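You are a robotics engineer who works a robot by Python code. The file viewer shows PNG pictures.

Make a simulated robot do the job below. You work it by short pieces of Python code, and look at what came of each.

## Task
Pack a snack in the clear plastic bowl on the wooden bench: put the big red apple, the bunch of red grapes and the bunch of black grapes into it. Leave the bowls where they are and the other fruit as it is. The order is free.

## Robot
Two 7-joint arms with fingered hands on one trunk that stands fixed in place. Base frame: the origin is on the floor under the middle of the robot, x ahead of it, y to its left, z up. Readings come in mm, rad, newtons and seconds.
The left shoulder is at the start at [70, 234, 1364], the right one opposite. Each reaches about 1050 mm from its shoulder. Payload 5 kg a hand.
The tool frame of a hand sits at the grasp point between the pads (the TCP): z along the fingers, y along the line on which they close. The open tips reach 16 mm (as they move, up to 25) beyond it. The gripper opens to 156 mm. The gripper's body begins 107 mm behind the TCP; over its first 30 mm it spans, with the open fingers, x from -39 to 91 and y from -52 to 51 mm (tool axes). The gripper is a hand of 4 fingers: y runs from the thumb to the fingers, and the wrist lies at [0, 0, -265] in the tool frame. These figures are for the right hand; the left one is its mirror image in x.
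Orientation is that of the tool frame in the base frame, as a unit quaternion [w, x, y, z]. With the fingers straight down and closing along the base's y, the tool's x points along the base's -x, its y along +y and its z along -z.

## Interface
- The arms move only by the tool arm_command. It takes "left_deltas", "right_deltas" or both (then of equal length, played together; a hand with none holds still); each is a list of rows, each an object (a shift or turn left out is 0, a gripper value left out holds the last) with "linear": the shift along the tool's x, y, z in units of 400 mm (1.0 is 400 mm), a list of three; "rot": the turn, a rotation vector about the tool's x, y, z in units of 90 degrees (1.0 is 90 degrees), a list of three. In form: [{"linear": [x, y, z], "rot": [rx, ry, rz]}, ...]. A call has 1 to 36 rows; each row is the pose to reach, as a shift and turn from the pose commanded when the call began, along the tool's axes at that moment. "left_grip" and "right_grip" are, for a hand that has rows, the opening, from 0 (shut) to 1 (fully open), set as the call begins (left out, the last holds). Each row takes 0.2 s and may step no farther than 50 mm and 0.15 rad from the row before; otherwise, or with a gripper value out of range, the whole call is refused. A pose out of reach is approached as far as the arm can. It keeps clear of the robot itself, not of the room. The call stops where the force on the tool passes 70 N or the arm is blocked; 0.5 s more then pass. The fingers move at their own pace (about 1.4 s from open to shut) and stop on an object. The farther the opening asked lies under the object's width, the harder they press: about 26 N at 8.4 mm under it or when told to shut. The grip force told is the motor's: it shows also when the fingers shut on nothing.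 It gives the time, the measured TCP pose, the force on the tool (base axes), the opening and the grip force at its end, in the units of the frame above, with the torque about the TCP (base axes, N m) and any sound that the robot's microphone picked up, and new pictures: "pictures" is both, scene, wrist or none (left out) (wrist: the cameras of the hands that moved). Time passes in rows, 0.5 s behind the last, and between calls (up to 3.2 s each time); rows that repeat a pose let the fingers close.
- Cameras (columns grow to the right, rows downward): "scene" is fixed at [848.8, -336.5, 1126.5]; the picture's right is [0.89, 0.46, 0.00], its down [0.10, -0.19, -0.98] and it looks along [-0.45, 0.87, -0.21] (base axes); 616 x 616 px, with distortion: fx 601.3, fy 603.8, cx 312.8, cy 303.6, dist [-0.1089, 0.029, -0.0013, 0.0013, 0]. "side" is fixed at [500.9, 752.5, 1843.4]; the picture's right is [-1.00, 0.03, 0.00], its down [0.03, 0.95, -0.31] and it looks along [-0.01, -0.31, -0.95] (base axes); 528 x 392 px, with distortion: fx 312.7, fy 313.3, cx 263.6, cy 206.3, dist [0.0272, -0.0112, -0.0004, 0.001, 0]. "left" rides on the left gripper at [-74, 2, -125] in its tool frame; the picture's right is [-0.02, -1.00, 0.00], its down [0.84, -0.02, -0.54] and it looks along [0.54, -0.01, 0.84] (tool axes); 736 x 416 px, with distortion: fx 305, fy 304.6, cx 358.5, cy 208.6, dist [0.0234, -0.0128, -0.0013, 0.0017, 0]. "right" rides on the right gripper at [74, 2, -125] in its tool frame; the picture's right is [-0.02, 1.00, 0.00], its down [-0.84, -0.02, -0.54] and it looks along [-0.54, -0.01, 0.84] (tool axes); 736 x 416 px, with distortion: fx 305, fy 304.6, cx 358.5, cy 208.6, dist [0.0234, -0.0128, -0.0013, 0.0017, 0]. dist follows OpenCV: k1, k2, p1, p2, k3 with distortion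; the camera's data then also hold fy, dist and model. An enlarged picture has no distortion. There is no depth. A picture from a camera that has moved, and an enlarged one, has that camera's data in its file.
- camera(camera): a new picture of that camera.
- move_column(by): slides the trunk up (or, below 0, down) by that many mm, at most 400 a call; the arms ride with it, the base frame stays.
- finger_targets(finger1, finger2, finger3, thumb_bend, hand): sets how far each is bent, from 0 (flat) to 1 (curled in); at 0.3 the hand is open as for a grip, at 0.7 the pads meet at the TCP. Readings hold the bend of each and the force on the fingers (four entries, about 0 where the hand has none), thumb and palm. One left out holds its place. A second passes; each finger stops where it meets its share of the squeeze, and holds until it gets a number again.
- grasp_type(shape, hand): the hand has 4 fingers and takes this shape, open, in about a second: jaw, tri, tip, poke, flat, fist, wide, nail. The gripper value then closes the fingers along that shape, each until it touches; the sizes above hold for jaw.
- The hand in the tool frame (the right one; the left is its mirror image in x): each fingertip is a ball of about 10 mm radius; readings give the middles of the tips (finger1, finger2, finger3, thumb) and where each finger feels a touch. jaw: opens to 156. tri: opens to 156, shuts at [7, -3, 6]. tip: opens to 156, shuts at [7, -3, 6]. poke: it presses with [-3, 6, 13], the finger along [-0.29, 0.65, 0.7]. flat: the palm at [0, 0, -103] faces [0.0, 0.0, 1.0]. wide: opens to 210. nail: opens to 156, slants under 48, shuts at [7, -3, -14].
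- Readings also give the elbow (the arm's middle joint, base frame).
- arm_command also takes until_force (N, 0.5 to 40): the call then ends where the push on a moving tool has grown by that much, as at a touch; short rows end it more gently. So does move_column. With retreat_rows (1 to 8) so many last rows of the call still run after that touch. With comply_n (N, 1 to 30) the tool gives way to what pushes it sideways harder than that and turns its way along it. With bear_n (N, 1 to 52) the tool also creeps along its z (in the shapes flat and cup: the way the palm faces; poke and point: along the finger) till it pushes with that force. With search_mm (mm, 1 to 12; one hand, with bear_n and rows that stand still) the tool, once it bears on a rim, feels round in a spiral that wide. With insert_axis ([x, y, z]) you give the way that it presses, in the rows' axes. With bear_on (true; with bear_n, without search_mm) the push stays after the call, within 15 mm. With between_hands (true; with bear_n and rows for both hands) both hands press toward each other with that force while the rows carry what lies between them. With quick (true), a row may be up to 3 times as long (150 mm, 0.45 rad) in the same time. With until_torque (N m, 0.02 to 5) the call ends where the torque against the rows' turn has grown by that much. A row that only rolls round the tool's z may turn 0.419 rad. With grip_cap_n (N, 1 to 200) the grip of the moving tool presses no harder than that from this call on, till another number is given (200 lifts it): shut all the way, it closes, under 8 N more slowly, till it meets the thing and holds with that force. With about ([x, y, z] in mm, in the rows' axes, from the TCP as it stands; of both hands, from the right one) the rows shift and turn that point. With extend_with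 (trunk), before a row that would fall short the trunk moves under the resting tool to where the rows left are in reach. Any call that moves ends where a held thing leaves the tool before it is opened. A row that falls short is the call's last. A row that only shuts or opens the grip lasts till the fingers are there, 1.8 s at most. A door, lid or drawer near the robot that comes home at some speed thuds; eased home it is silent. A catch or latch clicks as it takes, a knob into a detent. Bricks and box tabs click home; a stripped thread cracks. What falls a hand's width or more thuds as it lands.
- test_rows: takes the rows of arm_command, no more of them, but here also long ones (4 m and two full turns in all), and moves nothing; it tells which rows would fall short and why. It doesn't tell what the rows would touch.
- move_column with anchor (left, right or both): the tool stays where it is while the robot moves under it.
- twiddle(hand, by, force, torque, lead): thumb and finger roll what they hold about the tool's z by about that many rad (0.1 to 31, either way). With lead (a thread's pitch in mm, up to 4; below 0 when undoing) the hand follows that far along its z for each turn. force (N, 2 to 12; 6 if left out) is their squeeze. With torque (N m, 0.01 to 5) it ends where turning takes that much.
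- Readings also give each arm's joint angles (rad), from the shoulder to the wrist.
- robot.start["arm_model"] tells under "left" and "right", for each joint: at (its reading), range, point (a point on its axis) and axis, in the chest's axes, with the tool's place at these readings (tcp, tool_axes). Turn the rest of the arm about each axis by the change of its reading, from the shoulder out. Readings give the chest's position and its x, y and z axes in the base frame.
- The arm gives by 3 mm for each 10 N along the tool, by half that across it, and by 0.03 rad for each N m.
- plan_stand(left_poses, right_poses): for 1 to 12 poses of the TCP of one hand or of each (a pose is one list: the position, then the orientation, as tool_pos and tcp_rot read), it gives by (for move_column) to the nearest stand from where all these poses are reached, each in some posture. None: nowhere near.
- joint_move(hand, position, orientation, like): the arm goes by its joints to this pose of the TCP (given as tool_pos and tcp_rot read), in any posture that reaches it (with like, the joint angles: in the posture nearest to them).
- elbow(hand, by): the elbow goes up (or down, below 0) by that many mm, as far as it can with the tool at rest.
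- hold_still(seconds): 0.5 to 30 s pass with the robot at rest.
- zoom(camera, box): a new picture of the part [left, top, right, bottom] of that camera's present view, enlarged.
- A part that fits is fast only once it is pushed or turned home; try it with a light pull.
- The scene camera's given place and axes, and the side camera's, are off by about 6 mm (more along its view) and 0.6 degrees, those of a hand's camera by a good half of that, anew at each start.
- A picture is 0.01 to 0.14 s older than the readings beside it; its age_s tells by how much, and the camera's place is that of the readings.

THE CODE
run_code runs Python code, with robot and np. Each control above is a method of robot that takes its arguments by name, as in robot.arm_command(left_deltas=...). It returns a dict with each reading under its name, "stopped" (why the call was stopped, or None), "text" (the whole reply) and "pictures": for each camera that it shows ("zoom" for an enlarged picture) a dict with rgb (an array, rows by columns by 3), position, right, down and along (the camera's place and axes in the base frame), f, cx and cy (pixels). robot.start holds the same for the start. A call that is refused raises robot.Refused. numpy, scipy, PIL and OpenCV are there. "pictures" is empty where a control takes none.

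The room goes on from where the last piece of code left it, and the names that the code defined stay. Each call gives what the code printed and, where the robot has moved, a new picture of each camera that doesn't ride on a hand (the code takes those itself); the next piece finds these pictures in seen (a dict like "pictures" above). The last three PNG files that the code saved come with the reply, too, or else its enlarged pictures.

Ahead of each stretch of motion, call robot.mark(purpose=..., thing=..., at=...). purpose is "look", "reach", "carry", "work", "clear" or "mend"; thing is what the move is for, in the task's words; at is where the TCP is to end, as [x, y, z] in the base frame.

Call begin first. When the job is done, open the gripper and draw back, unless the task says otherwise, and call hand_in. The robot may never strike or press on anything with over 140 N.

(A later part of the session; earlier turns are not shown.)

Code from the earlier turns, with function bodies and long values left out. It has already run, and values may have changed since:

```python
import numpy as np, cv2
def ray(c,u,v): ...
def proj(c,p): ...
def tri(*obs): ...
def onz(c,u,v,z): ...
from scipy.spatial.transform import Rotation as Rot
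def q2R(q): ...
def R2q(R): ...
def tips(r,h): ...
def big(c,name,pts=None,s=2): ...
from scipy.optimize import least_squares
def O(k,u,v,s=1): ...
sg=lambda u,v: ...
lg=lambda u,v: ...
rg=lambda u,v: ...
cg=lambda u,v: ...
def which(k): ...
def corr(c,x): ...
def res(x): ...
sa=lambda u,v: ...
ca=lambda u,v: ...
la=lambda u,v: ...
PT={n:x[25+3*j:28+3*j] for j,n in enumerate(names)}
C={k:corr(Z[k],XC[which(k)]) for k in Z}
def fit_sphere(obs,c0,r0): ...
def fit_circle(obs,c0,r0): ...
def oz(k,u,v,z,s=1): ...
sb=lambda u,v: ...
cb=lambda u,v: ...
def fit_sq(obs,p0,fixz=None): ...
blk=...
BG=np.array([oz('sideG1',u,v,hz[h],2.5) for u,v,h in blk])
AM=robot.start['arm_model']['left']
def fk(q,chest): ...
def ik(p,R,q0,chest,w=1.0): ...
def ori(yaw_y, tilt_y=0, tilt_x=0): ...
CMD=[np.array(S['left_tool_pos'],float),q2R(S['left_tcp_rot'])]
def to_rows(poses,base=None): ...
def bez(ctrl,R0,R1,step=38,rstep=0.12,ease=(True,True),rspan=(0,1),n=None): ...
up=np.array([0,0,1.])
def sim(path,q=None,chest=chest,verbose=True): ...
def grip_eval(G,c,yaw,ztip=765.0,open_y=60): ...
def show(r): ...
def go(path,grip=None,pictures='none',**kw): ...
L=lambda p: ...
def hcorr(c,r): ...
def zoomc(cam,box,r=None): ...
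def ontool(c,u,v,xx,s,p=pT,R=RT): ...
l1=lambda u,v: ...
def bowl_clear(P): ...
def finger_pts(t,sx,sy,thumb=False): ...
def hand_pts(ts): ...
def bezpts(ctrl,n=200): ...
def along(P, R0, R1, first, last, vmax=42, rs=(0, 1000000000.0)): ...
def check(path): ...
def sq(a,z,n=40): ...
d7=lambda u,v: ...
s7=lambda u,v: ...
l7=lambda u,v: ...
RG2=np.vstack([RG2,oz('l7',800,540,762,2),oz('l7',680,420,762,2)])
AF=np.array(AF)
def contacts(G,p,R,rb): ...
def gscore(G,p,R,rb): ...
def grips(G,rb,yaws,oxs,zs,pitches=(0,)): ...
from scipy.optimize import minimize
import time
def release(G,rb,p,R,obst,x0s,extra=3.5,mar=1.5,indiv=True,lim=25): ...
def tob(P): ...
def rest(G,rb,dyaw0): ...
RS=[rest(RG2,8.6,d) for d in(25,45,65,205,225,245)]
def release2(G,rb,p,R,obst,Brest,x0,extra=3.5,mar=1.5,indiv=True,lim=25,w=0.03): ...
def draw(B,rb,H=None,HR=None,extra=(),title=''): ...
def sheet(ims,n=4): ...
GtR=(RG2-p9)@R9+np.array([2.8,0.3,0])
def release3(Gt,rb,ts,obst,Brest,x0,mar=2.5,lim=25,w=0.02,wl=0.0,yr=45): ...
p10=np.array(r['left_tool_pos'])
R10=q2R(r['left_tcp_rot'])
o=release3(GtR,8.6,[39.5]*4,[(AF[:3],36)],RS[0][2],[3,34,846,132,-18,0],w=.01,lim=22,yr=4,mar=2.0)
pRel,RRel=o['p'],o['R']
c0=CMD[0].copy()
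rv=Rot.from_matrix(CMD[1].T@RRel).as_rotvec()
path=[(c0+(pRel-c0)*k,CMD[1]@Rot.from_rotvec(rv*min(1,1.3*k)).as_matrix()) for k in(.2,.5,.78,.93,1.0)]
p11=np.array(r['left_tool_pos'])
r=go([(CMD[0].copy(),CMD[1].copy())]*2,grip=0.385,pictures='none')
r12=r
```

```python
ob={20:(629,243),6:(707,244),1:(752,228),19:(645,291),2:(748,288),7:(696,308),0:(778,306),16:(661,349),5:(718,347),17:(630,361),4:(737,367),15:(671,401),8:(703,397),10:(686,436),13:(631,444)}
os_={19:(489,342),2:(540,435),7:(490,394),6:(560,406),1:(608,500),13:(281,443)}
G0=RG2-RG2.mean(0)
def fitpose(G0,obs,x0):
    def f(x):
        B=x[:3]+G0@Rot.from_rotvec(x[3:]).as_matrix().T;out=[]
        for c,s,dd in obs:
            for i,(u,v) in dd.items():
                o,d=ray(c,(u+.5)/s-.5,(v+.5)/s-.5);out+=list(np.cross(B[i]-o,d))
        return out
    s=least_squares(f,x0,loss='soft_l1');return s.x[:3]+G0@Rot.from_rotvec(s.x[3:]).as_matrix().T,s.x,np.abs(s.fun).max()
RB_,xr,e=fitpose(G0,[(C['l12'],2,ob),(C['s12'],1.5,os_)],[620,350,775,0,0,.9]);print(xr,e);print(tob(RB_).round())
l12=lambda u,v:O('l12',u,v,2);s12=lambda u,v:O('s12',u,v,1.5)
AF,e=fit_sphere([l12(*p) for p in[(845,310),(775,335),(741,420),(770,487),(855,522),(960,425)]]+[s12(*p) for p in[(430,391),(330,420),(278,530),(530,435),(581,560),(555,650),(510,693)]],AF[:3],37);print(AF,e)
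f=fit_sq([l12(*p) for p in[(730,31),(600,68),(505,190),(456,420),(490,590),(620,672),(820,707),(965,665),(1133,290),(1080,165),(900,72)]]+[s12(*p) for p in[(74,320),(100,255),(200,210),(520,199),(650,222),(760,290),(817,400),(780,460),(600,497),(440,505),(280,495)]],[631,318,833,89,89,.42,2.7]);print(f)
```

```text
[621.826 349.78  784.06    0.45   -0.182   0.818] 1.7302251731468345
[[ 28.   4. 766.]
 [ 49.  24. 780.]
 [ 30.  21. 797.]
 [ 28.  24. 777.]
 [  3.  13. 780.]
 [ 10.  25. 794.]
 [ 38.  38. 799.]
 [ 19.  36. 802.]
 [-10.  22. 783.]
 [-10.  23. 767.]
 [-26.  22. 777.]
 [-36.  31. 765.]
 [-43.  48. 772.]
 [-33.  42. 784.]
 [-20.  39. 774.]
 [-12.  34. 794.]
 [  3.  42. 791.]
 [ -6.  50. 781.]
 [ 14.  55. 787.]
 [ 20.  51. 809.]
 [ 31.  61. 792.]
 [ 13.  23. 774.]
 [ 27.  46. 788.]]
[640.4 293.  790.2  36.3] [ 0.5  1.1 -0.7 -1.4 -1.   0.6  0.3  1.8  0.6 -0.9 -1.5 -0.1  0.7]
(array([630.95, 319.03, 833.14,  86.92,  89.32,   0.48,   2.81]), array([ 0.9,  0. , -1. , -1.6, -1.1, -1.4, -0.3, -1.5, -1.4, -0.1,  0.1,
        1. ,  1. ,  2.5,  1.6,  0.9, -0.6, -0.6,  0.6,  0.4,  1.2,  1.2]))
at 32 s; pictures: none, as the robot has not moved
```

```python
BC=np.array([630.9,319.3]);BA=np.radians(25.0)
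ud=np.array([np.cos(BA),np.sin(BA),0]);vd=np.array([-np.sin(BA),np.cos(BA),0])
AF=np.array(AF)
BG2=BG.copy();BG2[:,2]-=1.3
for n,i in dict(ba=0,bb=1,bd=4,bc=5,be=6,bf=7,bk=9,bg=11,bj=12,bh=13,bi=14,bl=15).items(): BG2[i]=PT[n]-[0,0,1.0]
# the rest, from the side and the first left-hand picture
for i,(u,v) in {3:(518,252),8:(350,292),10:(308,108),16:(208,330),17:(176,318),19:(174,143),20:(191,190)}.items():
    k=sg(*blk[i][:2]);p,e=tri((C['sideG1'],k[1],k[2]),(C['leftG'],*lg(u,v)[1:]));print(i,p,e,BG2[i])
STEM=np.array([[402.8,603.6,769],[417.6,611.8,772],[408,611,771],[400,635,772],[402,660,772]])
obst=[(AF[:3],36.5)]+[(b,8.6) for b in RB_]
GB=grips(BG2,8.9,range(0,180,5),range(-15,16,3),(765,769,773,777))
seen_=set();n=0;t0=time.time();res_=[]
for g in GB:
    key=(g[1]//15,(g[3]+15)//11,g[4]>770)
    if key in seen_: continue
    seen_.add(key);n+=1
    if n>14 or time.time()-t0>150: break
    R=ori(g[1]);c=contacts(BG2,g[5],R,8.9);Gt=(BG2-g[5])@R;best=[]
    for y0 in(-110,-65,-20,25,70,115):
      for uv in((-25,10),(25,0)):
        o=release3(Gt,8.9,[c[:,0].max()+3]*4,obst,BG2,[uv[0],uv[1],870,y0,0,0],w=0,lim=28,yr=25,mar=2)
        if o['ok']>-.3: best.append(o)
    best.sort(key=lambda o:o['com']);res_.append((g,best))
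    print(round(g[0],2),g[1:5],c[:,0].round(),c[:,3],[(round(o['com']),o['x'].round().tolist()) for o in best[:2]])
```

```text
3 [413.6 632.8 761.6] [1.0, 1.0] [412.6 632.8 760.2]
8 [405.6 673.  760.4] [0.3, 0.3] [406.  673.1 760.2]
10 [441.1 675.3 762.2] [0.3, 0.3] [440.7 675.3 760.2]
16 [398.3 702.7 772.4] [0.2, 0.2] [398.6 702.7 771.7]
17 [399.2 713.5 762.6] [0.0, 0.0] [399.1 713.5 760.2]
19 [434.7 701.  774.5] [0.1, 0.1] [434.7 700.9 771.7]
20 [425.3 704.1 762.8] [0.1, 0.1] [425.2 704.  760.2]
0.18 (15, 0, -15, 765) [35. 49. 49. 37.] [ 1. 12.  9.  3.] [(826, [5.0, 3.0, 835.0, 56.0, -23.0, 3.0]), (826, [-7.0, 6.0, 836.0, 78.0, -24.0, -2.0])]
0.19 (155, 0, -3, 765) [55. 46. 55. 37.] [17.  9.  1. 12.] [(828, [17.0, 22.0, 831.0, 21.0, -1.0, -22.0]), (830, [-3.0, 17.0, 833.0, -135.0, 8.0, -3.0])]
0.2 (35, 0, -6, 765) [43. 46. 42. 46.] [ 5. 19.  9.  3.] [(827, [-15.0, -2.0, 833.0, 81.0, -23.0, 12.0]), (829, [-9.0, 12.0, 835.0, 38.0, -18.0, 5.0])]
0.21 (10, 0, -15, 765) [39. 49. 49. 33.] [ 1. 12.  9.  3.] [(825, [4.0, 8.0, 834.0, 63.0, -23.0, -3.0]), (826, [-10.0, 0.0, 836.0, 24.0, -26.0, 5.0])]
0.21 (45, 0, -6, 765) [40. 49. 36. 49.] [ 5. 19.  9.  3.] [(828, [-16.0, -5.0, 834.0, 86.0, -22.0, 13.0]), (830, [-7.0, 1.0, 835.0, 34.0, -20.0, 2.0])]
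0.22 (60, 0, -15, 765) [26. 46. 27. 46.] [ 5. 19.  8.  0.] [(825, [-18.0, -3.0, 835.0, 95.0, -28.0, 10.0]), (825, [-18.0, -3.0, 835.0, 95.0, -28.0, 10.0])]
0.23 (110, 0, 6, 765) [47. 53. 51. 53.] [20. 15.  3.  1.] [(830, [0.0, 10.0, 835.0, -130.0, 26.0, -1.0]), (831, [20.0, -5.0, 836.0, 117.0, 16.0, 6.0])]
0.23 (100, 0, 15, 765) [54. 51.  6. 54.] [20. 15.  9.  0.] [(827, [8.0, -6.0, 837.0, 140.0, 28.0, 6.0]), (829, [21.0, -2.0, 837.0, 121.0, 16.0, 4.0])]
0.23 (40, 0, -3, 765) [42. 47. 39. 47.] [ 5. 19.  9.  3.] [(830, [-7.0, 0.0, 835.0, 40.0, -21.0, 3.0]), (830, [-7.0, 4.0, 834.0, 29.0, -20.0, 0.0])]
0.24 (65, 0, 9, 765) [51. 51. 24. 51.] [19. 17.  9.  3.] [(827, [20.0, -2.0, 833.0, 118.0, 22.0, -1.0]), (829, [-2.0, 10.0, 835.0, -135.0, 22.0, -0.0])]
0.24 (130, 0, -12, 773) [32. 56. 56. 21.] [19. 16.  0. 12.] [(824, [5.0, 11.0, 836.0, 3.0, -6.0, -7.0]), (824, [3.0, 15.0, 834.0, 3.0, 3.0, -3.0])]
0.25 (85, 0, 6, 765) [45. 56. 21. 56.] [19. 17.  9.  0.] [(831, [15.0, -0.0, 836.0, 131.0, 19.0, -1.0]), (831, [-4.0, 10.0, 836.0, -121.0, 18.0, -5.0])]
0.27 (160, 0, -6, 765) [52. 47. 52. 38.] [17.  9.  1. 12.] [(826, [10.0, 18.0, 829.0, 25.0, -2.0, -18.0]), (828, [-5.0, 12.0, 833.0, 61.0, -8.0, -0.0])]
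0.27 (75, 0, 15, 765) [52. 55. 21. 55.] [19. 17.  9.  3.] [(826, [17.0, -2.0, 835.0, 117.0, 19.0, 0.0]), (828, [-1.0, 7.0, 837.0, -123.0, 26.0, -3.0])]
at 32 s; pictures: none, as the robot has not moved
```

```python
for i,p in {3:[413.6,632.8,760.8],8:[405.6,673,760],10:[441.1,675.3,761.2],16:[398.3,702.7,771.5],17:[399.2,713.5,761.6],19:[434.7,701,773.5],20:[425.3,704.1,761.8]}.items(): BG2[i]=p
mB=BG2.mean(0);G0b=BG2-mB;S0=STEM[:3]-mB
OC=np.array([o[0] for o in obst]);OR=np.array([o[1] for o in obst])
def settle(x0):
    def BB(x):
        R=Rot.from_euler('zxy',x[3:],degrees=True).as_matrix();c=np.r_[BC,0]+x[0]*ud+x[1]*vd+x[2]*up;return c+G0b@R.T,c+S0@R.T
    def cons(x):
        B,St=BB(x);return np.concatenate([bowl_clear(B)-8.9,(np.linalg.norm(B[:,None]-OC,axis=2)-OR).min(1)-8.9,bowl_clear(St)-1.5,(np.linalg.norm(St[:,None]-OC,axis=2)-OR).min(1)-1.5])
    s=minimize(lambda x:x[2],x0,constraints={'type':'ineq','fun':cons},method='SLSQP',bounds=[(-60,60),(-60,60),(770,900),(x0[3]-30,x0[3]+30),(-50,50),(-50,50)],options={'maxiter':120})
    return s.x,cons(s.x).min(),BB(s.x)[0]
out=[]
for y in range(-180,180,30):
    for uv in((-35,0),(35,-15),(-20,30)):
        x,ok,B=settle([uv[0],uv[1],850,y,0,0])
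        if ok>-.3: out.append((x[2],x,B))
out.sort(key=lambda a:a[0]);ims=[]
for z,x,B in out[:12]:
    print(x.round(),'top',round(B[:,2].max()+8.9));ims.append(draw(B,8.9,extra=[(RB_,(190,240,190))],title=str(x.round())))
sheet(ims)
```

```text
[-35.  29. 806. 104.   2. -50.] top 847
[-27.  34. 807. 120.  -6. -42.] top 837
[-41.  15. 811. 123.   4. -50.] top 847
[-41.  15. 811. 123.   4. -50.] top 847
[-38.   1. 811.  38.  -6. -50.] top 854
[-34.  17. 812.  88.   1. -50.] top 857
[-35.   8. 813.  69.  -6. -50.] top 859
[ 41. -20. 813. -38. -17.  50.] top 848
[-23.  32. 814.  84.   6. -23.] top 844
[ 43.  -7. 814.  12. -16.  50.] top 847
[ 40. -25. 815. -74. -20.  50.] top 860
[ 40. -25. 815. -91. -21.  50.] top 862
at 32 s; pictures: a.png
```

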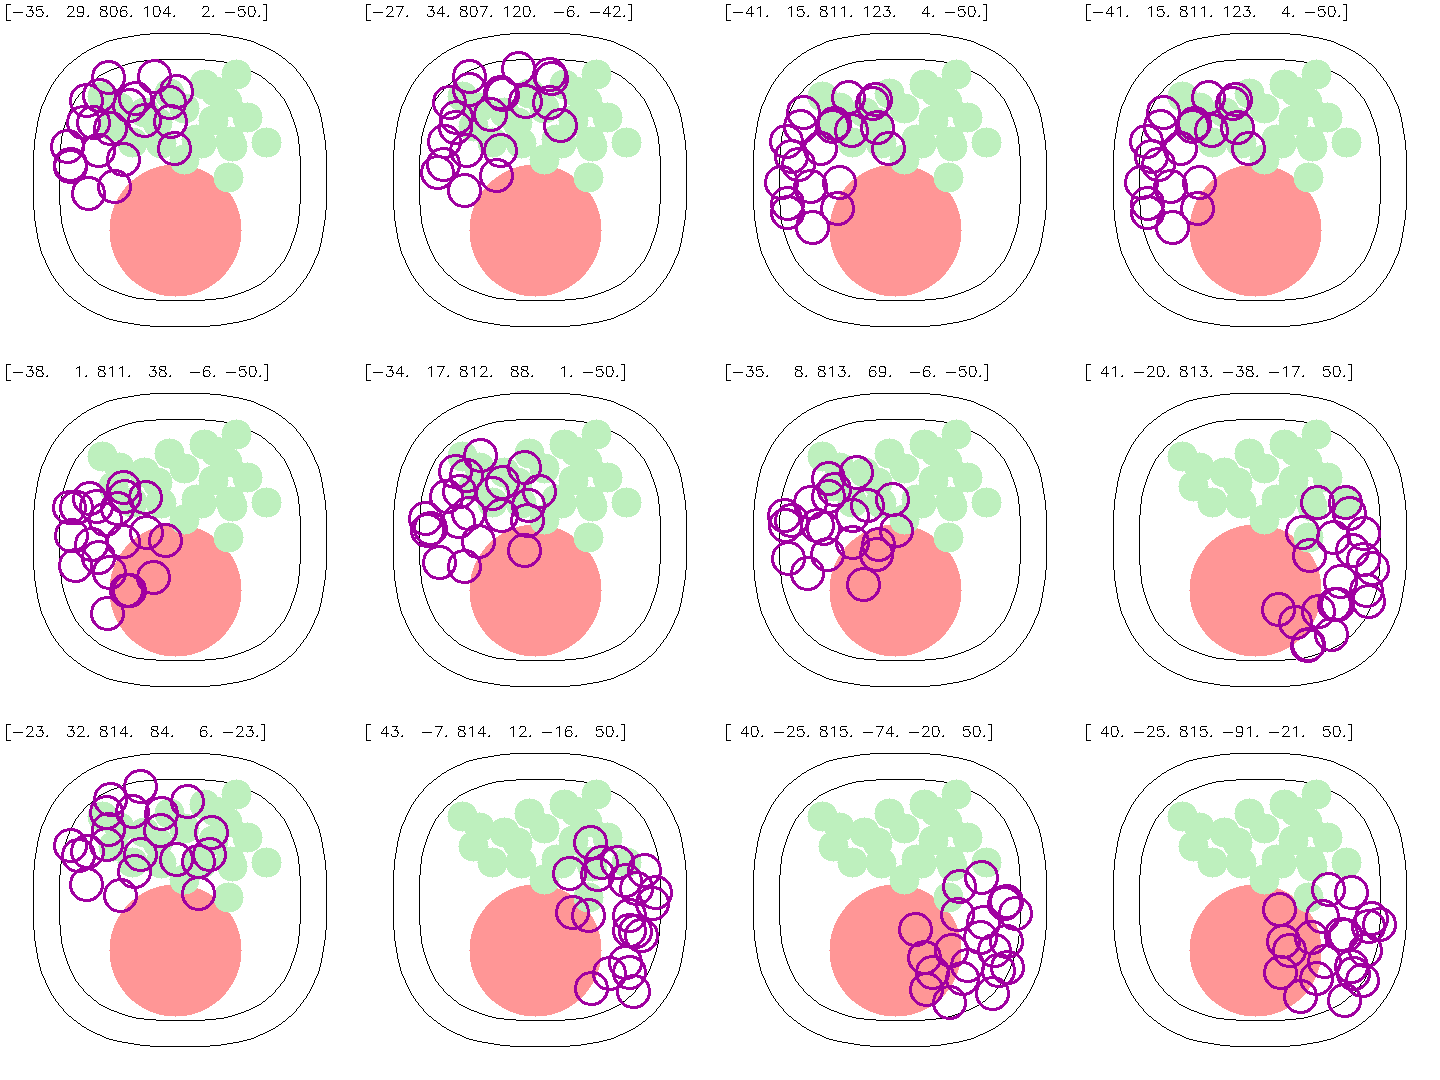

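```python
targets=[out[1],out[8],out[5]]
GB=grips(BG2,8.9,range(0,65,5),range(-15,16,3),(765,768,771,774,777))
seen_=set();n=0;t0=time.time();res_=[]
for g in GB:
    key=(g[1]//10,(g[3]+15)//7,g[4]//6)
    if key in seen_: continue
    seen_.add(key);n+=1
    if n>22 or time.time()-t0>150: break
    R=ori(g[1]);c=contacts(BG2,g[5],R,8.9);Gt=(BG2-g[5])@R;best=[]
    for z,x,B in targets:
        o=release3(Gt,8.9,[c[:,0].max()+3]*4,obst,B,[x[0],x[1],870,g[1]+x[3],-10,0],w=.02,lim=25,yr=25,mar=3.5)
        if o['ok']>-.3: o['B0']=B;best.append(o)
    best.sort(key=lambda o:o['com']+.02*o['rms']**2);res_.append((g,best))
    print(len(res_)-1,round(g[0],2),g[1:5],c[:,0].round(),c[:,3],[(round(o['com']),round(o['rms']),o['x'].round().tolist()) for o in best[:1]])
```

```text
0 0.17 (45, 0, -6, 765) [40. 48. 36. 48.] [ 5. 19.  9.  3.] [(833, 19, [-12.0, 6.0, 836.0, 137.0, -3.0, 4.0])]
1 0.18 (15, 0, -15, 765) [35. 49. 49. 36.] [ 1. 12.  9.  3.] [(829, 13, [-14.0, 5.0, 837.0, 100.0, -19.0, -4.0])]
2 0.23 (60, 0, 6, 765) [52. 45. 28. 52.] [12. 17.  9.  3.] [(834, 17, [-8.0, 27.0, 834.0, 185.0, -12.0, -15.0])]
3 0.23 (55, 0, -15, 765) [27. 44. 30. 44.] [ 5. 19.  8.  0.] [(833, 13, [-12.0, 43.0, 842.0, 170.0, -25.0, -24.0])]
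4 0.23 (60, 0, -15, 765) [26. 45. 27. 45.] [ 5. 20.  8.  0.] [(835, 10, [-21.0, 44.0, 842.0, 178.0, -19.0, -24.0])]
5 0.25 (35, 0, -6, 765) [43. 46. 42. 46.] [ 5. 19.  9.  3.] [(832, 15, [-22.0, 4.0, 837.0, 116.0, -22.0, -5.0])]
6 0.25 (35, 0, -9, 765) [42. 46. 42. 46.] [ 5. 19.  9.  3.] [(831, 14, [-20.0, 4.0, 837.0, 115.0, -24.0, -4.0])]
7 0.27 (5, 0, -15, 765) [42. 48. 48. 28.] [ 1. 12.  9.  3.] [(827, 13, [-14.0, 5.0, 835.0, 93.0, -17.0, -2.0])]
8 0.27 (40, 0, -9, 765) [41. 47. 39. 47.] [ 5. 19.  9.  3.] [(832, 16, [-19.0, 3.0, 838.0, 118.0, -24.0, -3.0])]
9 0.28 (55, 0, 9, 765) [51. 40. 31. 51.] [12. 17.  9.  3.] [(835, 19, [-20.0, 3.0, 840.0, 168.0, 15.0, -8.0])]
10 0.33 (15, 0, -15, 768) [33. 49. 49. 36.] [ 1. 12.  9.  3.] [(828, 13, [-16.0, 6.0, 839.0, 98.0, -21.0, -5.0])]
11 0.35 (35, 0, 0, 765) [42. 44. 41. 44.] [ 5. 19.  9.  3.] [(833, 18, [-25.0, 2.0, 835.0, 115.0, -18.0, -2.0])]
12 0.35 (50, 0, 3, 765) [51. 46. 35. 51.] [12. 20.  9.  3.] [(838, 16, [-11.0, 29.0, 839.0, 185.0, -6.0, -13.0])]
13 0.36 (35, 0, -6, 768) [41. 46. 42. 46.] [ 5. 19.  9.  3.] [(832, 14, [-24.0, 5.0, 840.0, 115.0, -23.0, -6.0])]
14 0.37 (55, 0, -15, 768) [26. 45. 29. 45.] [ 5. 19.  8.  0.] [(831, 14, [-9.0, 43.0, 842.0, 168.0, -25.0, -23.0])]
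15 0.37 (25, 0, -6, 765) [45. 43. 45. 40.] [ 5. 12.  9.  3.] [(831, 15, [-22.0, 4.0, 835.0, 110.0, -19.0, -3.0])]
16 0.37 (40, 0, -6, 768) [39. 47. 39. 47.] [ 5. 19.  9.  3.] [(833, 16, [-23.0, 4.0, 841.0, 119.0, -24.0, -6.0])]
17 0.38 (60, 0, -15, 768) [25. 46. 26. 46.] [ 5. 19.  8.  0.] [(833, 11, [-23.0, 43.0, 843.0, 180.0, -19.0, -23.0])]
18 0.38 (35, 0, -9, 768) [40. 46. 42. 46.] [ 5. 19.  9.  3.] [(831, 13, [-23.0, 6.0, 840.0, 116.0, -25.0, -7.0])]
19 0.39 (0, 0, -3, 768) [46. 50. 50. 10.] [ 5. 12. 15.  4.] [(832, 16, [-24.0, 4.0, 838.0, 101.0, -5.0, 1.0])]
20 0.4 (0, 0, -3, 765) [49. 50. 50.  8.] [ 5. 12. 15.  4.] [(832, 17, [-23.0, 2.0, 835.0, 102.0, -4.0, 3.0])]
21 0.4 (60, 0, 15, 765) [51. 48. 26. 51.] [19. 17.  9.  3.] [(832, 19, [-19.0, 1.0, 838.0, 181.0, 19.0, -11.0])]
at 32 s; pictures: none, as the robot has not moved
```

```python
RBk=ori(35);preB=np.array([425.5,670.5,858.])
c0=CMD[0].copy();a1=c0+up*24
P=np.vstack([bezpts([c0,a1]),bezpts([a1,a1+up*35,a1+[-40,70,45],preB+[25,-45,55],preB])[1:]])
path=along(P,CMD[1],RBk,[6,14,24],[22,10],vmax=27,rs=(18,4))
check(path)
HP,HR=hand_pts([40]*4)
print([round(float((p+HP@R.T)[:,2].min()-11)) for p,R in path])
q,E=sim(path+[(preB-87*up,RBk)],q=r12['left_joint angles'])
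print(robot.test_rows(left_deltas=to_rows(path+[(preB-87*up,RBk)]))['text'])
```

```text
rows 19 max step 25.1 max turn 0.127
[822, 836, 857, 868, 873, 877, 880, 882, 883, 882, 881, 879, 877, 874, 870, 865, 857, 847, 841]
n 20 err 0.0 q [-0.318  0.985  0.087  1.491  1.017 -1.283  0.492] 
 post d [243. 243. 233. 212. 191. 171. 153. 136. 122. 110. 100.  92.  85.  79.
  74.  70.  67.  66.  66.  93.]
every row is in reach
left fingertips at the last pose, as now bent (base frame): [[470.0, 677.0, 765.0], [444.0, 713.0, 766.0], [380.0, 667.0, 766.0], [405.0, 630.0, 765.0]]
at 32 s; pictures: scene, side
```

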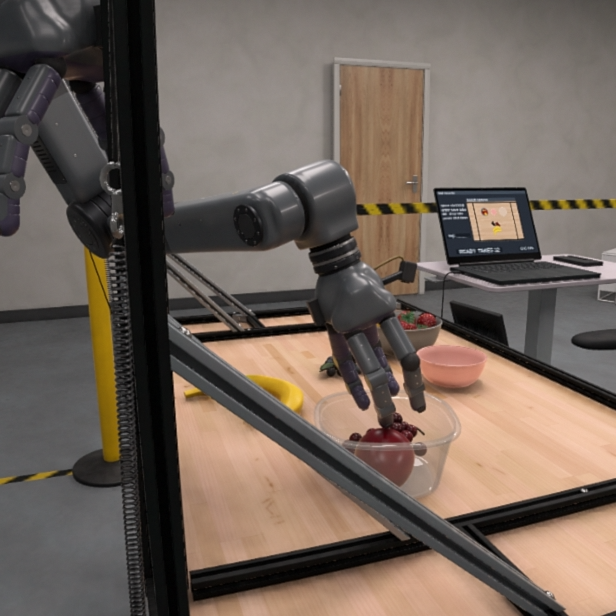

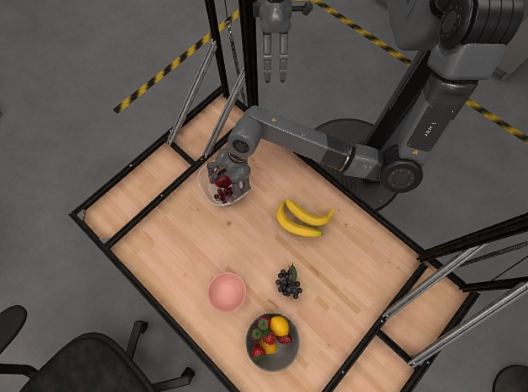

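```python
pB=np.array([425.3,670.7,770.5])
def lean(R,deg,az):
    # moves the wrist toward azimuth az
    a=np.radians(az);return Rot.from_rotvec(np.radians(deg)*np.array([-np.sin(a),np.cos(a),0])).as_matrix()@R
def descent(p0,R0,p1,R1,ks=(.12,.36,.62,.82,.94,1.0),sp=1.35):
    rv=Rot.from_matrix(R0.T@R1).as_rotvec()
    return [(np.r_[(p0+(p1-p0)*min(1,sp*k))[:2],(p0+(p1-p0)*k)[2]],R0@Rot.from_rotvec(rv*min(1,sp*k)).as_matrix()) for k in ks]
for dg,az,h,off in((0,0,65,[0,0]),(10,0,75,[10,0]),(10,-20,75,[15,-8]),(14,0,75,[18,-5]),(12,20,75,[18,0])):
    Rpre=lean(RBk,dg,az);pre=pB+np.r_[off,h]
    P=np.vstack([bezpts([c0,a1]),bezpts([a1,a1+up*35,a1+[-25,70,45],pre+[45,-45,50],pre])[1:]])
    path=along(P,CMD[1],Rpre,[6,14,24],[22,10],vmax=27,rs=(18,4))
    print(dg,az,h);check(path)
    q,E=sim(path+descent(pre,Rpre,pB,RBk),q=r12['left_joint angles']);print(E[-1].round())
```

```text
0 0 65
rows 19 max step 25.3 max turn 0.127
n 25 err 0.0 q [-0.33   1.027  0.057  1.493  1.057 -1.251  0.51 ] 
 post d [243. 243. 234. 214. 194. 175. 157. 141. 127. 115. 105.  97.  91.  85.
  80.  76.  73.  71.  69.  71.  76.  81.  86.  88.  90.]
[  41.  535. 1183.]
10 0 75
rows 18 max step 26.8 max turn 0.14
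n 24 err 0.0 q [-0.327  1.016  0.064  1.493  1.047 -1.259  0.505] 
 post d [243. 243. 235. 216. 197. 179. 164. 152. 142. 135. 130. 126. 124. 122.
 120. 118. 117. 115. 109.  97.  87.  86.  89.  91.]
[  40.  533. 1180.]
10 -20 75
rows 18 max step 26.0 max turn 0.14
n 24 err 0.0 q [-0.331  1.031  0.053  1.494  1.061 -1.248  0.512] 
 post d [243. 243. 235. 217. 199. 183. 168. 156. 146. 139. 133. 129. 125. 122.
 119. 116. 113. 111. 105.  95.  86.  85.  88.  90.]
[  41.  536. 1185.]
14 0 75
rows 18 max step 26.1 max turn 0.142
n 24 err 0.0 q [-0.327  1.015  0.065  1.493  1.046 -1.26   0.505] 
 post d [243. 243. 235. 218. 200. 184. 171. 161. 153. 148. 146. 145. 145. 145.
 144. 143. 142. 141. 130. 109.  90.  86.  89.  91.]
[  40.  533. 1180.]
12 20 75
rows 18 max step 26.5 max turn 0.14
n 24 err 0.0 q [-0.323  1.003  0.074  1.491  1.034 -1.269  0.499] 
 post d [243. 243. 234. 215. 196. 179. 165. 154. 145. 139. 136. 135. 135. 136.
 137. 137. 137. 136. 126. 107.  91.  87.  90.  92.]
[  40.  531. 1177.]
at 32 s; pictures: none, as the robot has not moved
```

```python
Rpre=lean(RBk,12,10);pre=pB+np.array([16,0,75.])
P=np.vstack([bezpts([c0,a1]),bezpts([a1,a1+up*35,a1+[-25,70,45],pre+[45,-45,50],pre])[1:]])
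path=along(P,CMD[1],Rpre,[6,14,24],[22,10],vmax=27,rs=(18,4));check(path)
print([round(float((p+HP@R.T)[:,2].min()-11)) for p,R in path])
robot.mark(purpose='reach',thing='bunch of black grapes',at=L(pB))
r=go(path,pictures='wrist');r13=r
C['l13']=zoomc('left',[220,0,520,220],r);C['s13']=zoomc('scene',[310,365,470,525]);C['d13']=zoomc('side',[190,148,258,214])
big(C['l13'],'a.png',BG2,2);big(C['s13'],'b.png',None,1.5);big(C['d13'],'c.png',list(RB_)+[AF[:3]],2.5)
q,E=sim(descent(pre,Rpre,pB,RBk),q=r['left_joint angles']);print(E.round())
```

```text
rows 18 max step 26.5 max turn 0.141
[822, 836, 857, 868, 873, 875, 876, 876, 875, 873, 870, 867, 861, 854, 846, 836, 825, 819]
stopped None t 35.9
  tool_pos [439.6, 670.6, 846.0]
  contact_force [0.2, -0.3, -0.1]
  wrist_torque [-0.03, 0.01, -0.02]
  width 60.4
  grip_force 0.1
  bend [0.54, 0.55, 0.55, 0.55]
  finger forces [0.1, 0.1, 0.0, 0.1, 0.0, 0.0]
  fingertips [[-22.2, 39.8, 5.9], [21.4, 40.1, 6.6], [21.8, -39.3, 6.4], [-22.9, -40.4, 5.6]]
  joint angles [-0.066, 1.112, -0.082, 1.435, 1.143, -1.578, 0.527]
  elbow [90.5, 547.0, 1204.0]
  chest [-0.1, 0.7, 1362.8] right [451.7, 30.9, 1097.7] [0.6, -0.4, 0.1]
  pose err [-1.7 -0.1  0.5] [ 0.2  -0.07  0.25]
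n 6 err 0.0 q [-0.326  1.014  0.066  1.492  1.045 -1.261  0.505] 
 post d [123. 105.  90.  86.  89.  91.]
[[  84.  546. 1202.]
 [  65.  545. 1198.]
 [  44.  540. 1191.]
 [  36.  536. 1186.]
 [  39.  534. 1182.]
 [  40.  533. 1180.]]
at 36 s; pictures: scene, side, a.png, b.png, c.png
```

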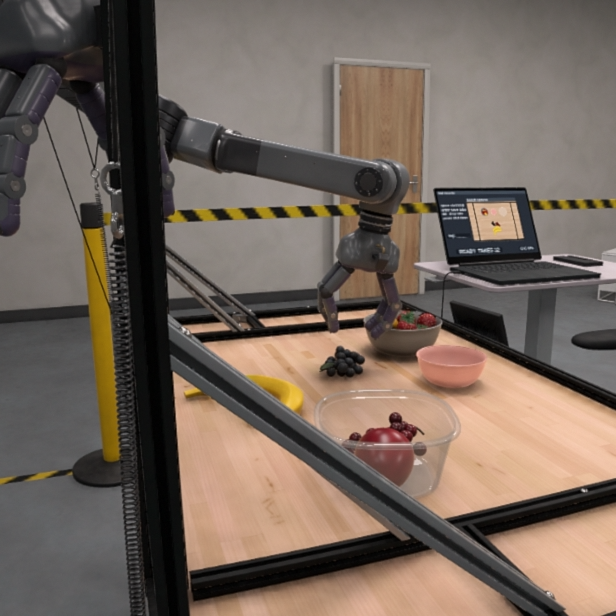

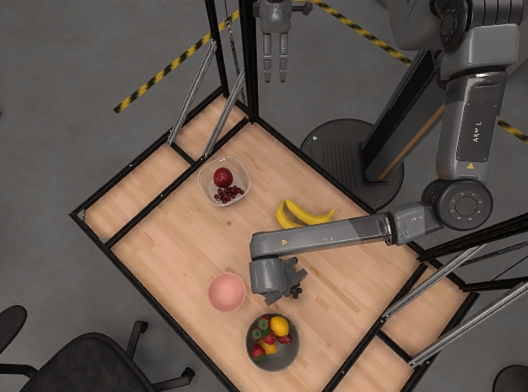

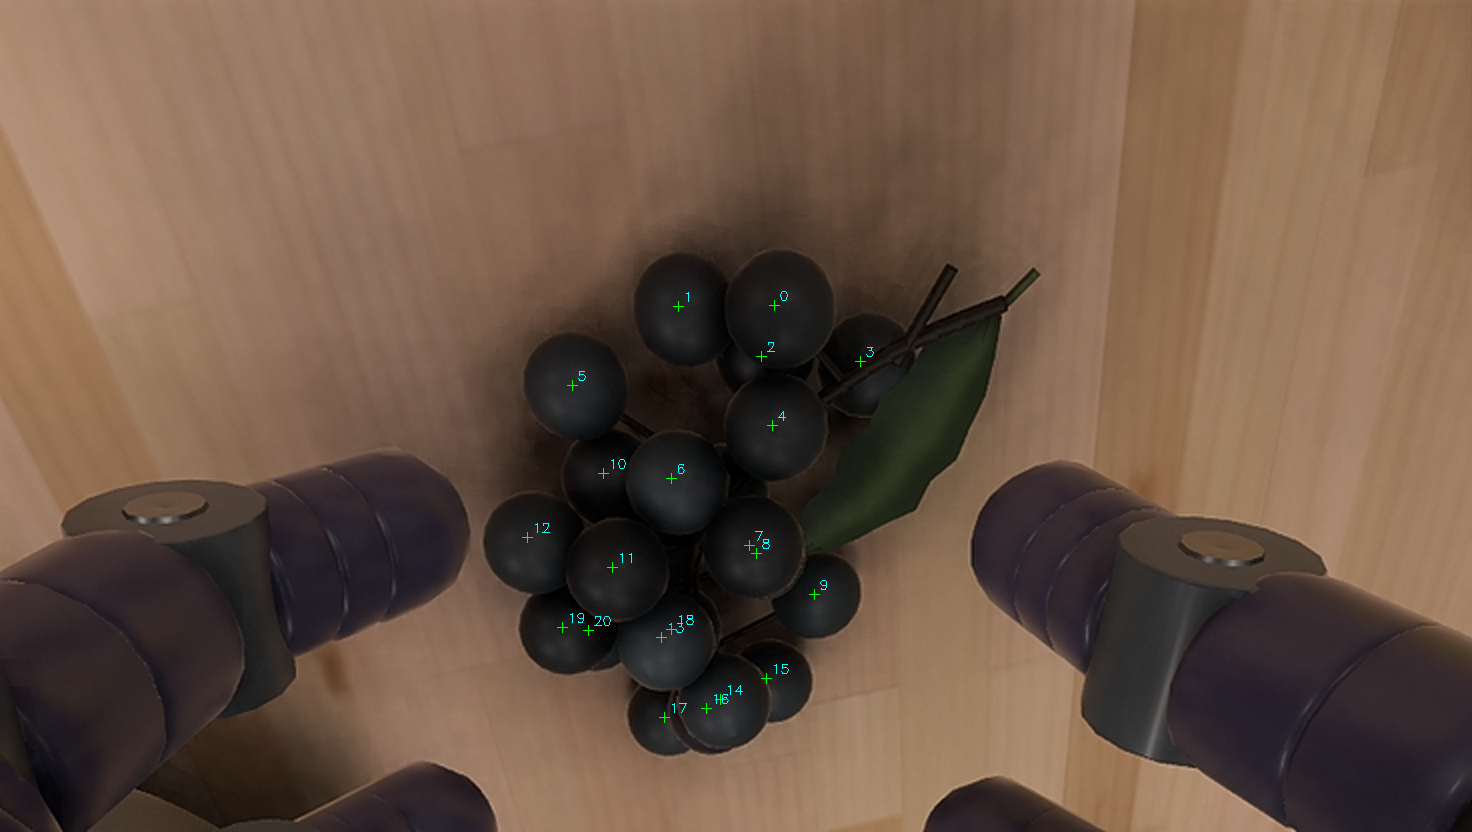

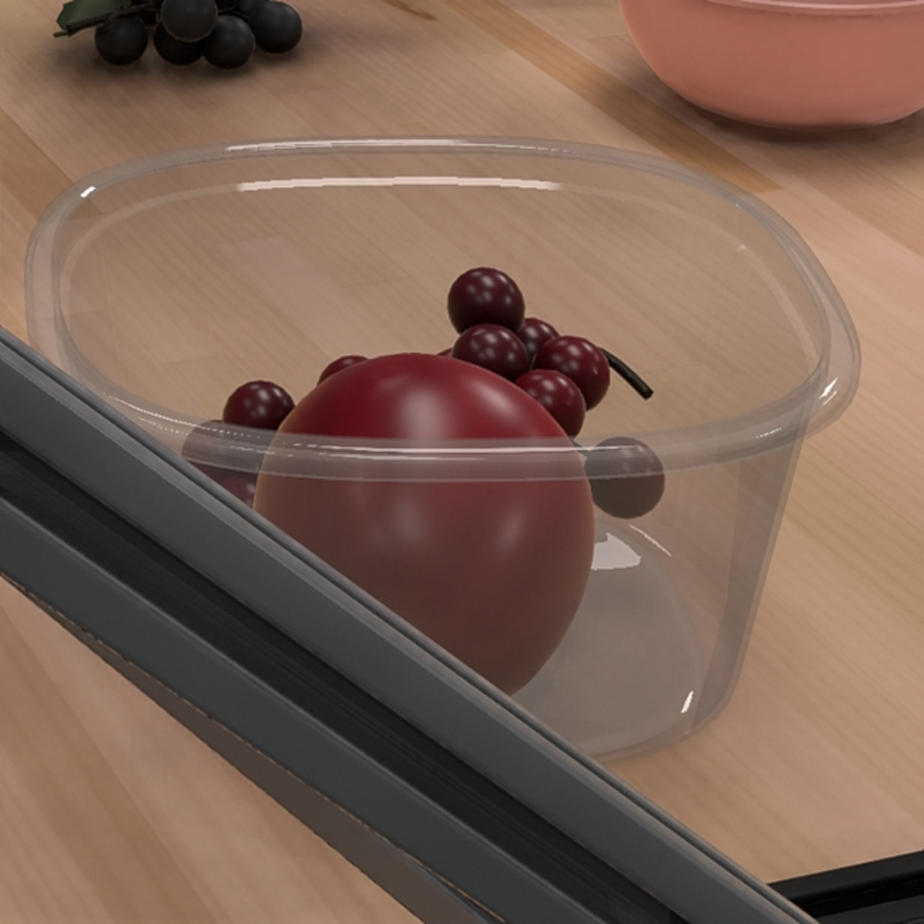

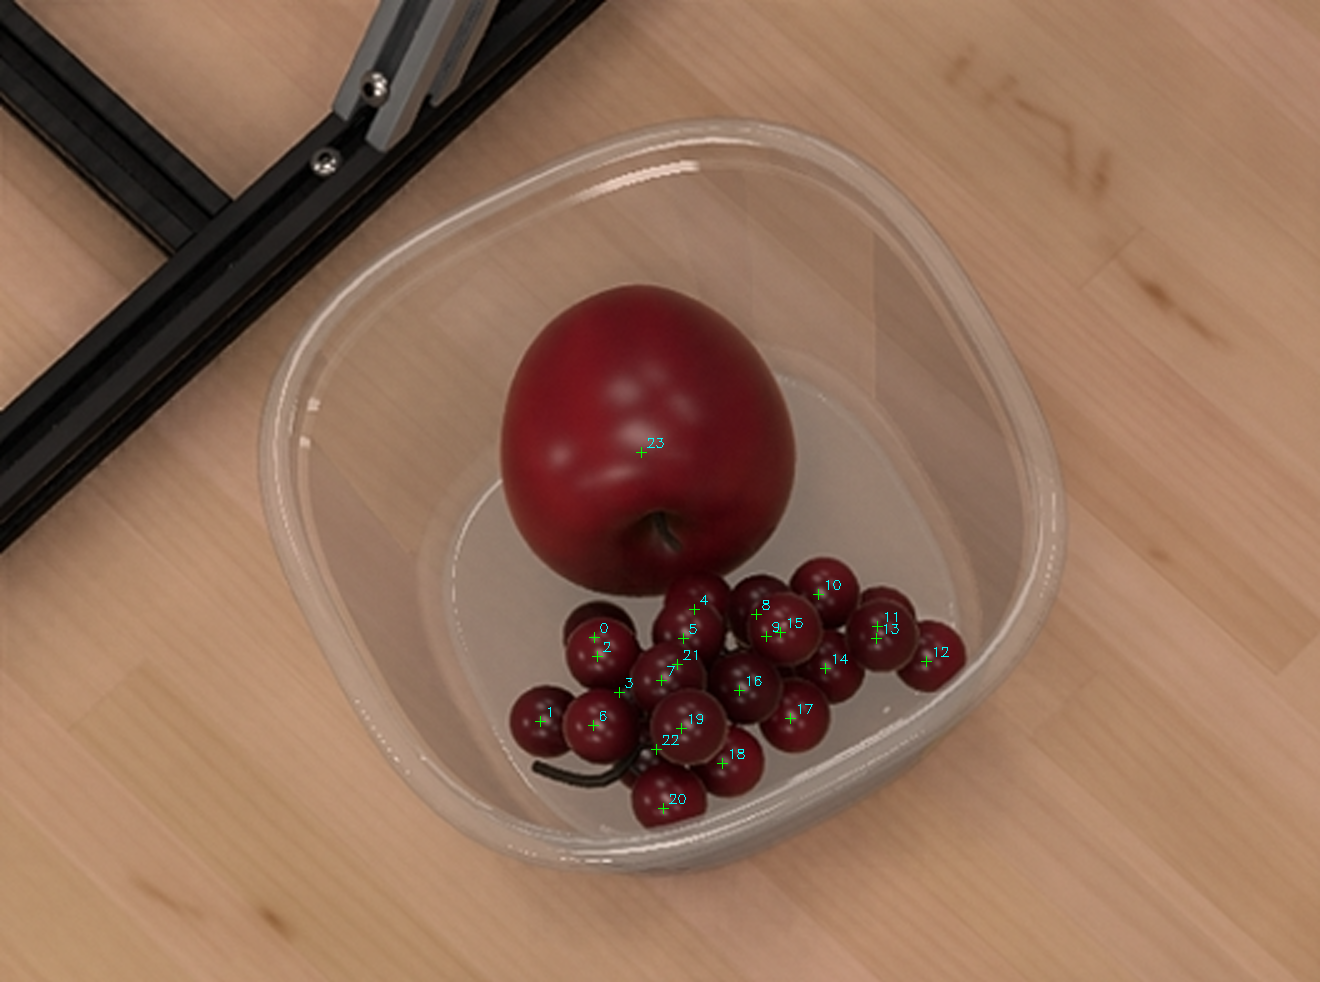

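```python
l13=lambda u,v:O('l13',u,v,2)
for nm,a,b in(('leaf tip',sg(877,715),l13(797,548)),('leaf edge',sg(915,643),l13(915,511)),('leaf edge2',sg(913,606),l13(957,458)),('stem end',sg(862,520),l13(1005,304))):
    print(nm,tri((C[a[0]],a[1],a[2]),(C[b[0]],b[1],b[2])))
def elbow_axis(q):
    T=np.eye(3)
    for i in range(3):
        a=np.array(AM['axis'][i]);T=T@Rot.from_rotvec(a/np.linalg.norm(a)*(q[i]-AM['at'][i])).as_matrix()
    return T@np.array(AM['axis'][3])
qn=np.array(r13['left_joint angles']);En=fk(qn,np.array(r13['chest position']))[2][3];ax=elbow_axis(qn);print(En,ax)
e1=np.cross(ax,[1,0,0]);e1/=np.linalg.norm(e1);e2=np.cross(ax,e1)
C['e13']=zoomc('side',[400,150,528,290])
ring=[En+s*45*ax+47*(np.cos(t)*e1+np.sin(t)*e2) for s in(-1,1) for t in np.linspace(0,2*np.pi,12,endpoint=False)]
post=[[x_,y_,z] for x_,y_ in((-26,601),(-54,573),(-40,615)) for z in(900,1000,1100,1180)]
big(C['e13'],'a.png',ring+post,2.5)
axg=elbow_axis(q);dd=np.array([-66,68,0])/94.8;print('extent toward post at the grasp',45*abs(axg@dd)+47*np.sqrt(1-(axg@dd)**2))
```

```text
leaf tip (array([402.7, 666.3, 766.4]), [0.2, 0.2])
leaf edge (array([391. , 646.9, 771.9]), [0.1, 0.1])
leaf edge2 (array([390.5, 635.6, 769.8]), [0.7, 0.7])
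stem end (array([404.1, 610.9, 771.9]), [0.4, 0.4])
[  91.961  547.933 1203.095] [-0.141 -0.441 -0.886]
extent toward post at the grasp 56.167420229870686
at 36 s; pictures: a.png
```

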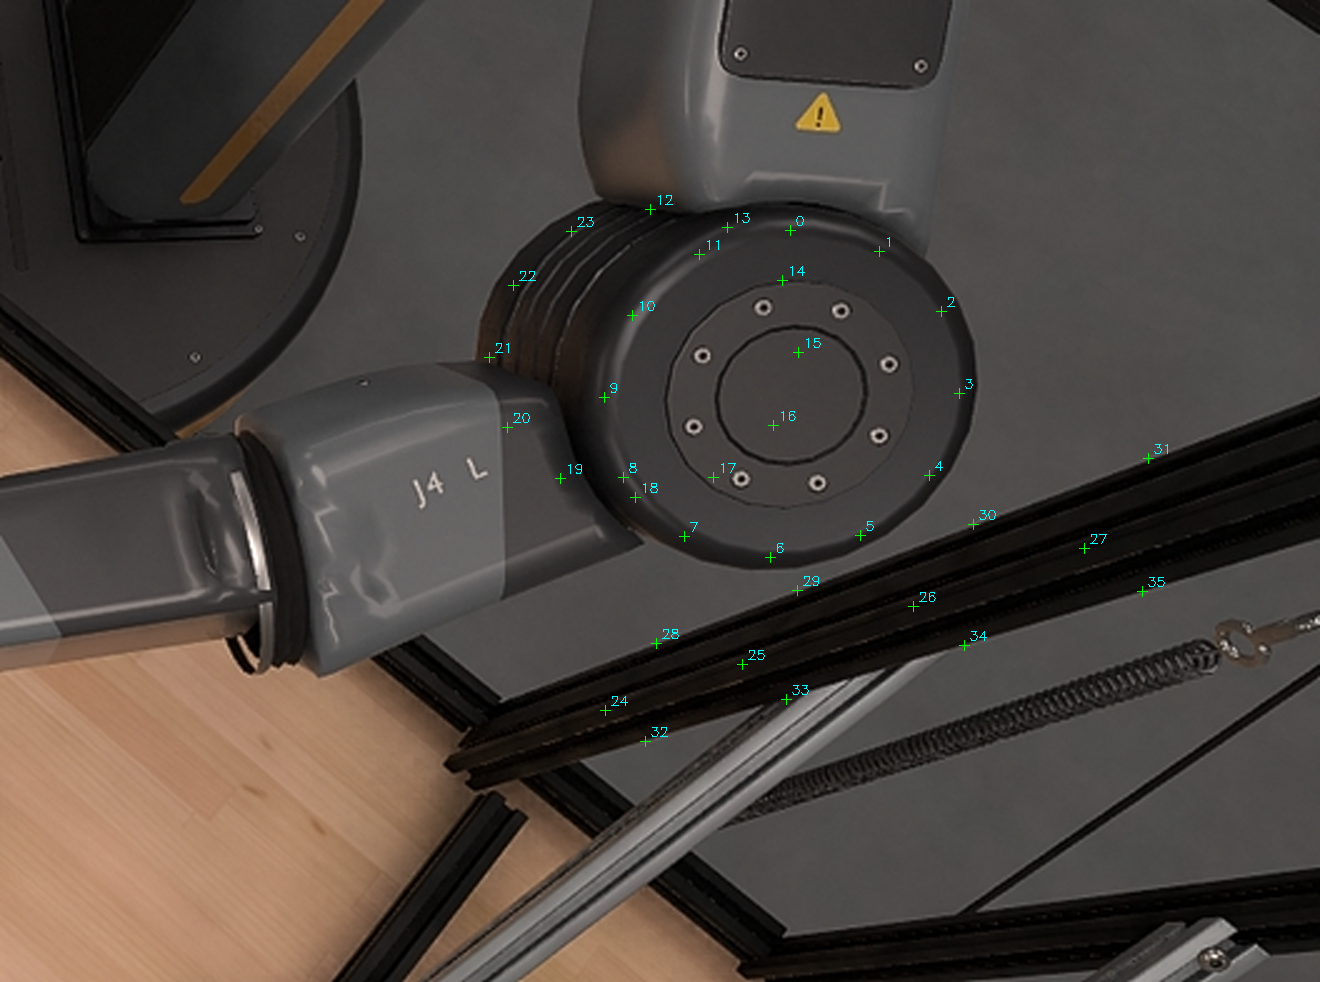

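```python
BG2=BG2+np.array([-0.5,-0.4,0]) if 'bgfix' not in globals() else BG2
bgfix=True
LEAF=np.array([[403,612,771],[396,622,770],[390.5,635.6,770],[391,647,772],[396,658,769],[402.7,666,766.4],[400,635,770],[400,650,770],[407,630,770],[408,650,770],[417.6,611.8,772],[402.8,603.6,769]])
def leaf_clear(p,R,c,topen):
    Lc=(LEAF-p)@R;m=99
    for (sx,sy),t in zip(((-22,1),(22,1),(22,-1),(-22,-1)),c[:,0]):
        y=np.clip(sy*Lc[:,1],t,topen);m=min(m,(np.sqrt((Lc[:,0]-sx)**2+(sy*Lc[:,1]-y)**2)-10).min())
    return m
GB=grips(BG2,8.9,range(-35,75,5),range(-18,22,2),(764.5,767,770,773),(0,8))
seen_=set();n=0;t0=time.time();res_=[]
for g in GB:
    R=ori(g[1],g[2]);c=contacts(BG2,g[5],R,8.9)
    lc=leaf_clear(g[5],R,c,c[:,0].max()+8)
    if lc<0: continue
    key=(g[1]//10,(g[3]+18)//6,g[4]//6)
    if key in seen_: continue
    seen_.add(key);n+=1
    if n>14 or time.time()-t0>150: break
    Gt=(BG2-g[5])@R;best=[]
    for z,x,B in out[:12]:
        y0=g[1]+x[3]
        if y0>150: continue
        o=release3(Gt,8.9,c[:,0]+3,obst,B,[x[0],x[1],870,y0,-10,0],w=.02,lim=25,yr=25,mar=3.5)
        if o['ok']>-.3: o['B0']=B;best.append(o)
    best.sort(key=lambda o:o['com']+.02*o['rms']**2);res_.append((g,best))
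    print(len(res_)-1,round(g[0],2),g[1:5],'leaf',round(lc),c[:,0].round(),c[:,3],[(round(o['com']),round(o['rms']),o['x'].round().tolist()) for o in best[:1]])
```

```text
0 0.17 (-25, 0, 4, 764.5) leaf 22 [55. 37. 55. 46.] [ 1. 12. 17.  9.] [(837, 10, [40.0, -17.0, 839.0, -51.0, 1.0, -20.0])]
1 0.18 (-20, 8, 2, 767) leaf 19 [52. 39. 52. 48.] [ 1. 12. 17.  9.] [(833, 12, [40.0, -23.0, 838.0, -58.0, -0.0, -22.0])]
2 0.24 (-15, 8, 6, 767) leaf 19 [49. 40. 49. 48.] [ 1. 12. 17.  9.] [(833, 12, [-15.0, 32.0, 839.0, 72.0, 25.0, -7.0])]
3 0.27 (-25, 0, 6, 767) leaf 22 [54. 37. 54. 46.] [ 1. 12. 17.  9.] [(837, 9, [-30.0, 34.0, 844.0, 65.0, 25.0, 0.0])]
4 0.28 (-35, 0, -4, 764.5) leaf 22 [57. 52. 57. 40.] [ 0.  5. 17.  9.] [(836, 10, [37.0, -18.0, 837.0, -55.0, 2.0, -17.0])]
5 0.29 (-20, 8, 4, 770) leaf 19 [50. 38. 50. 48.] [ 1. 12. 17.  9.] [(829, 13, [-11.0, 31.0, 838.0, 67.0, 24.0, -7.0])]
6 0.31 (-20, 8, -2, 767) leaf 17 [51. 38. 51. 46.] [ 1. 12. 16.  9.] [(832, 12, [39.0, -23.0, 837.0, -58.0, -2.0, -24.0])]
7 0.31 (-25, 8, 0, 770) leaf 19 [52. 37. 52. 46.] [ 1. 12. 17.  9.] [(829, 13, [-8.0, 28.0, 836.0, 61.0, 24.0, -4.0])]
8 0.34 (-35, 0, -8, 764.5) leaf 20 [56. 53. 56. 38.] [ 0.  5. 17.  9.] [(835, 10, [35.0, -20.0, 836.0, -59.0, 1.0, -18.0])]
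9 0.35 (0, 8, 14, 767) leaf 16 [50. 28. 41. 50.] [ 5. 19. 16.  9.] [(832, 16, [-27.0, 25.0, 837.0, 89.0, 9.0, -1.0])]
10 0.37 (-15, 8, 6, 770) leaf 18 [48. 40. 47. 48.] [ 1. 12. 16.  9.] [(830, 12, [-14.0, 33.0, 839.0, 70.0, 23.0, -8.0])]
11 0.38 (-25, 8, -2, 770) leaf 18 [52. 36. 52. 45.] [ 1. 12. 16.  9.] [(829, 12, [-12.0, 22.0, 837.0, 67.0, 12.0, 3.0])]
12 0.39 (0, 8, 12, 770) leaf 14 [49. 29. 42. 49.] [ 5. 19. 16.  9.] [(833, 10, [-24.0, 33.0, 842.0, 85.0, 13.0, -7.0])]
13 0.39 (-30, 0, -6, 764.5) leaf 19 [54. 52. 54. 40.] [ 0.  5. 17.  9.] [(834, 10, [38.0, -21.0, 835.0, -58.0, 0.0, -20.0])]
at 36 s; pictures: none, as the robot has not moved
```

```python
Gs=grips(BG2,8.9,range(-22,-9,2),range(0,11,1),(767.2,768.5),(8,))
for g in Gs[:6]:
    R=ori(g[1],g[2]);c=contacts(BG2,g[5],R,8.9);print(round(g[0],2),g[1:5],L(g[5]),c[:,0].round(),c[:,3],c[:,1].round(1),c[:,2].round(1))
g=[g for g in Gs if g[1]>=-18][0];RBk=ori(g[1],g[2]);pB=g[5].copy();print('chosen',g)
CMD[0]=np.array(r13['left_tool_pos'],float);CMD[1]=q2R(r13['left_tcp_rot'])
c0=CMD[0].copy();rv=Rot.from_matrix(CMD[1].T@RBk).as_rotvec();print(np.linalg.norm(rv))
end=pB+0.8*up
kr=[.09,.23,.375,.52,.665,.81,.93,1,1,1,1];kz=[.02,.07,.14,.23,.33,.45,.58,.72,.86,.955,1]
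path=[(np.r_[(c0+(end-c0)*a)[:2],(c0+(end-c0)*b)[2]],CMD[1]@Rot.from_rotvec(rv*a).as_matrix()) for a,b in zip(kr,kz)]
check(path)
HP,HR=hand_pts([62]*4)
print([round(float((np.linalg.norm((p+HP@R.T)[:,None]-np.vstack([BG2,LEAF]),axis=2)-8.9-HR[:,None]).min())) for p,R in path])
print('grey bowl',[round(float((np.linalg.norm((p+HP@R.T)[:,:2]-[481.5,842.2],axis=1)-82-HR).min())) for p,R in path])
q,E=sim(path,q=r13['left_joint angles']);print(E[-1])
```

```text
0.17 (-20, 8, 2, 767.2) [422.8, 676.1, 773.1] [52. 39. 52. 48.] [ 1. 12. 17.  9.] [-0.1 -0.1 -0.1  0.3] [ 0.2 -0.1  0.1  0.2]
0.18 (-18, 8, 3, 767.2) [423.1, 677.1, 773.1] [51. 39. 51. 48.] [ 1. 12. 17.  9.] [-0.2 -0.1 -0.1  0.3] [ 0.2 -0.1  0.1  0.2]
0.19 (-20, 8, 1, 767.2) [422.6, 675.1, 773.1] [52. 39. 52. 47.] [ 1. 12. 17.  9.] [-0.1 -0.  -0.1  0.4] [ 0.2 -0.1  0.1  0.2]
0.2 (-22, 8, 0, 767.2) [422.1, 674.2, 773.1] [52. 38. 52. 47.] [ 1. 12. 17.  9.] [ 0.1  0.1 -0.1  0.4] [ 0.2 -0.1  0.1  0.2]
0.2 (-18, 8, 4, 767.2) [423.2, 678.1, 773.1] [51. 39. 51. 48.] [ 1. 12. 17.  9.] [-0.3 -0.2 -0.2  0.3] [ 0.2 -0.1  0.1  0.2]
0.2 (-18, 8, 2, 767.2) [423.0, 676.1, 773.1] [51. 39. 51. 48.] [ 1. 12. 17.  9.] [-0.2 -0.1 -0.1  0.4] [ 0.2 -0.1  0.1  0.2]
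chosen (np.float64(0.1801487668701816), -18, 8, 3, 767.2, array([423.067, 677.09 , 773.142]))
0.9608535782735029
rows 11 max step 10.2 max turn 0.139
[54, 52, 46, 38, 33, 28, 24, 17, 13, 11, 10]
grey bowl [21, 29, 37, 45, 52, 60, 67, 70, 70, 70, 70]
n 11 err 0.0 q [-0.485  1.143  0.029  1.605  0.983 -1.091 -0.225] 
 post d [123. 112. 101.  91.  81.  72.  66.  64.  67.  69.  70.]
[  29.695  553.473 1220.933]
at 36 s; pictures: none, as the robot has not moved
```

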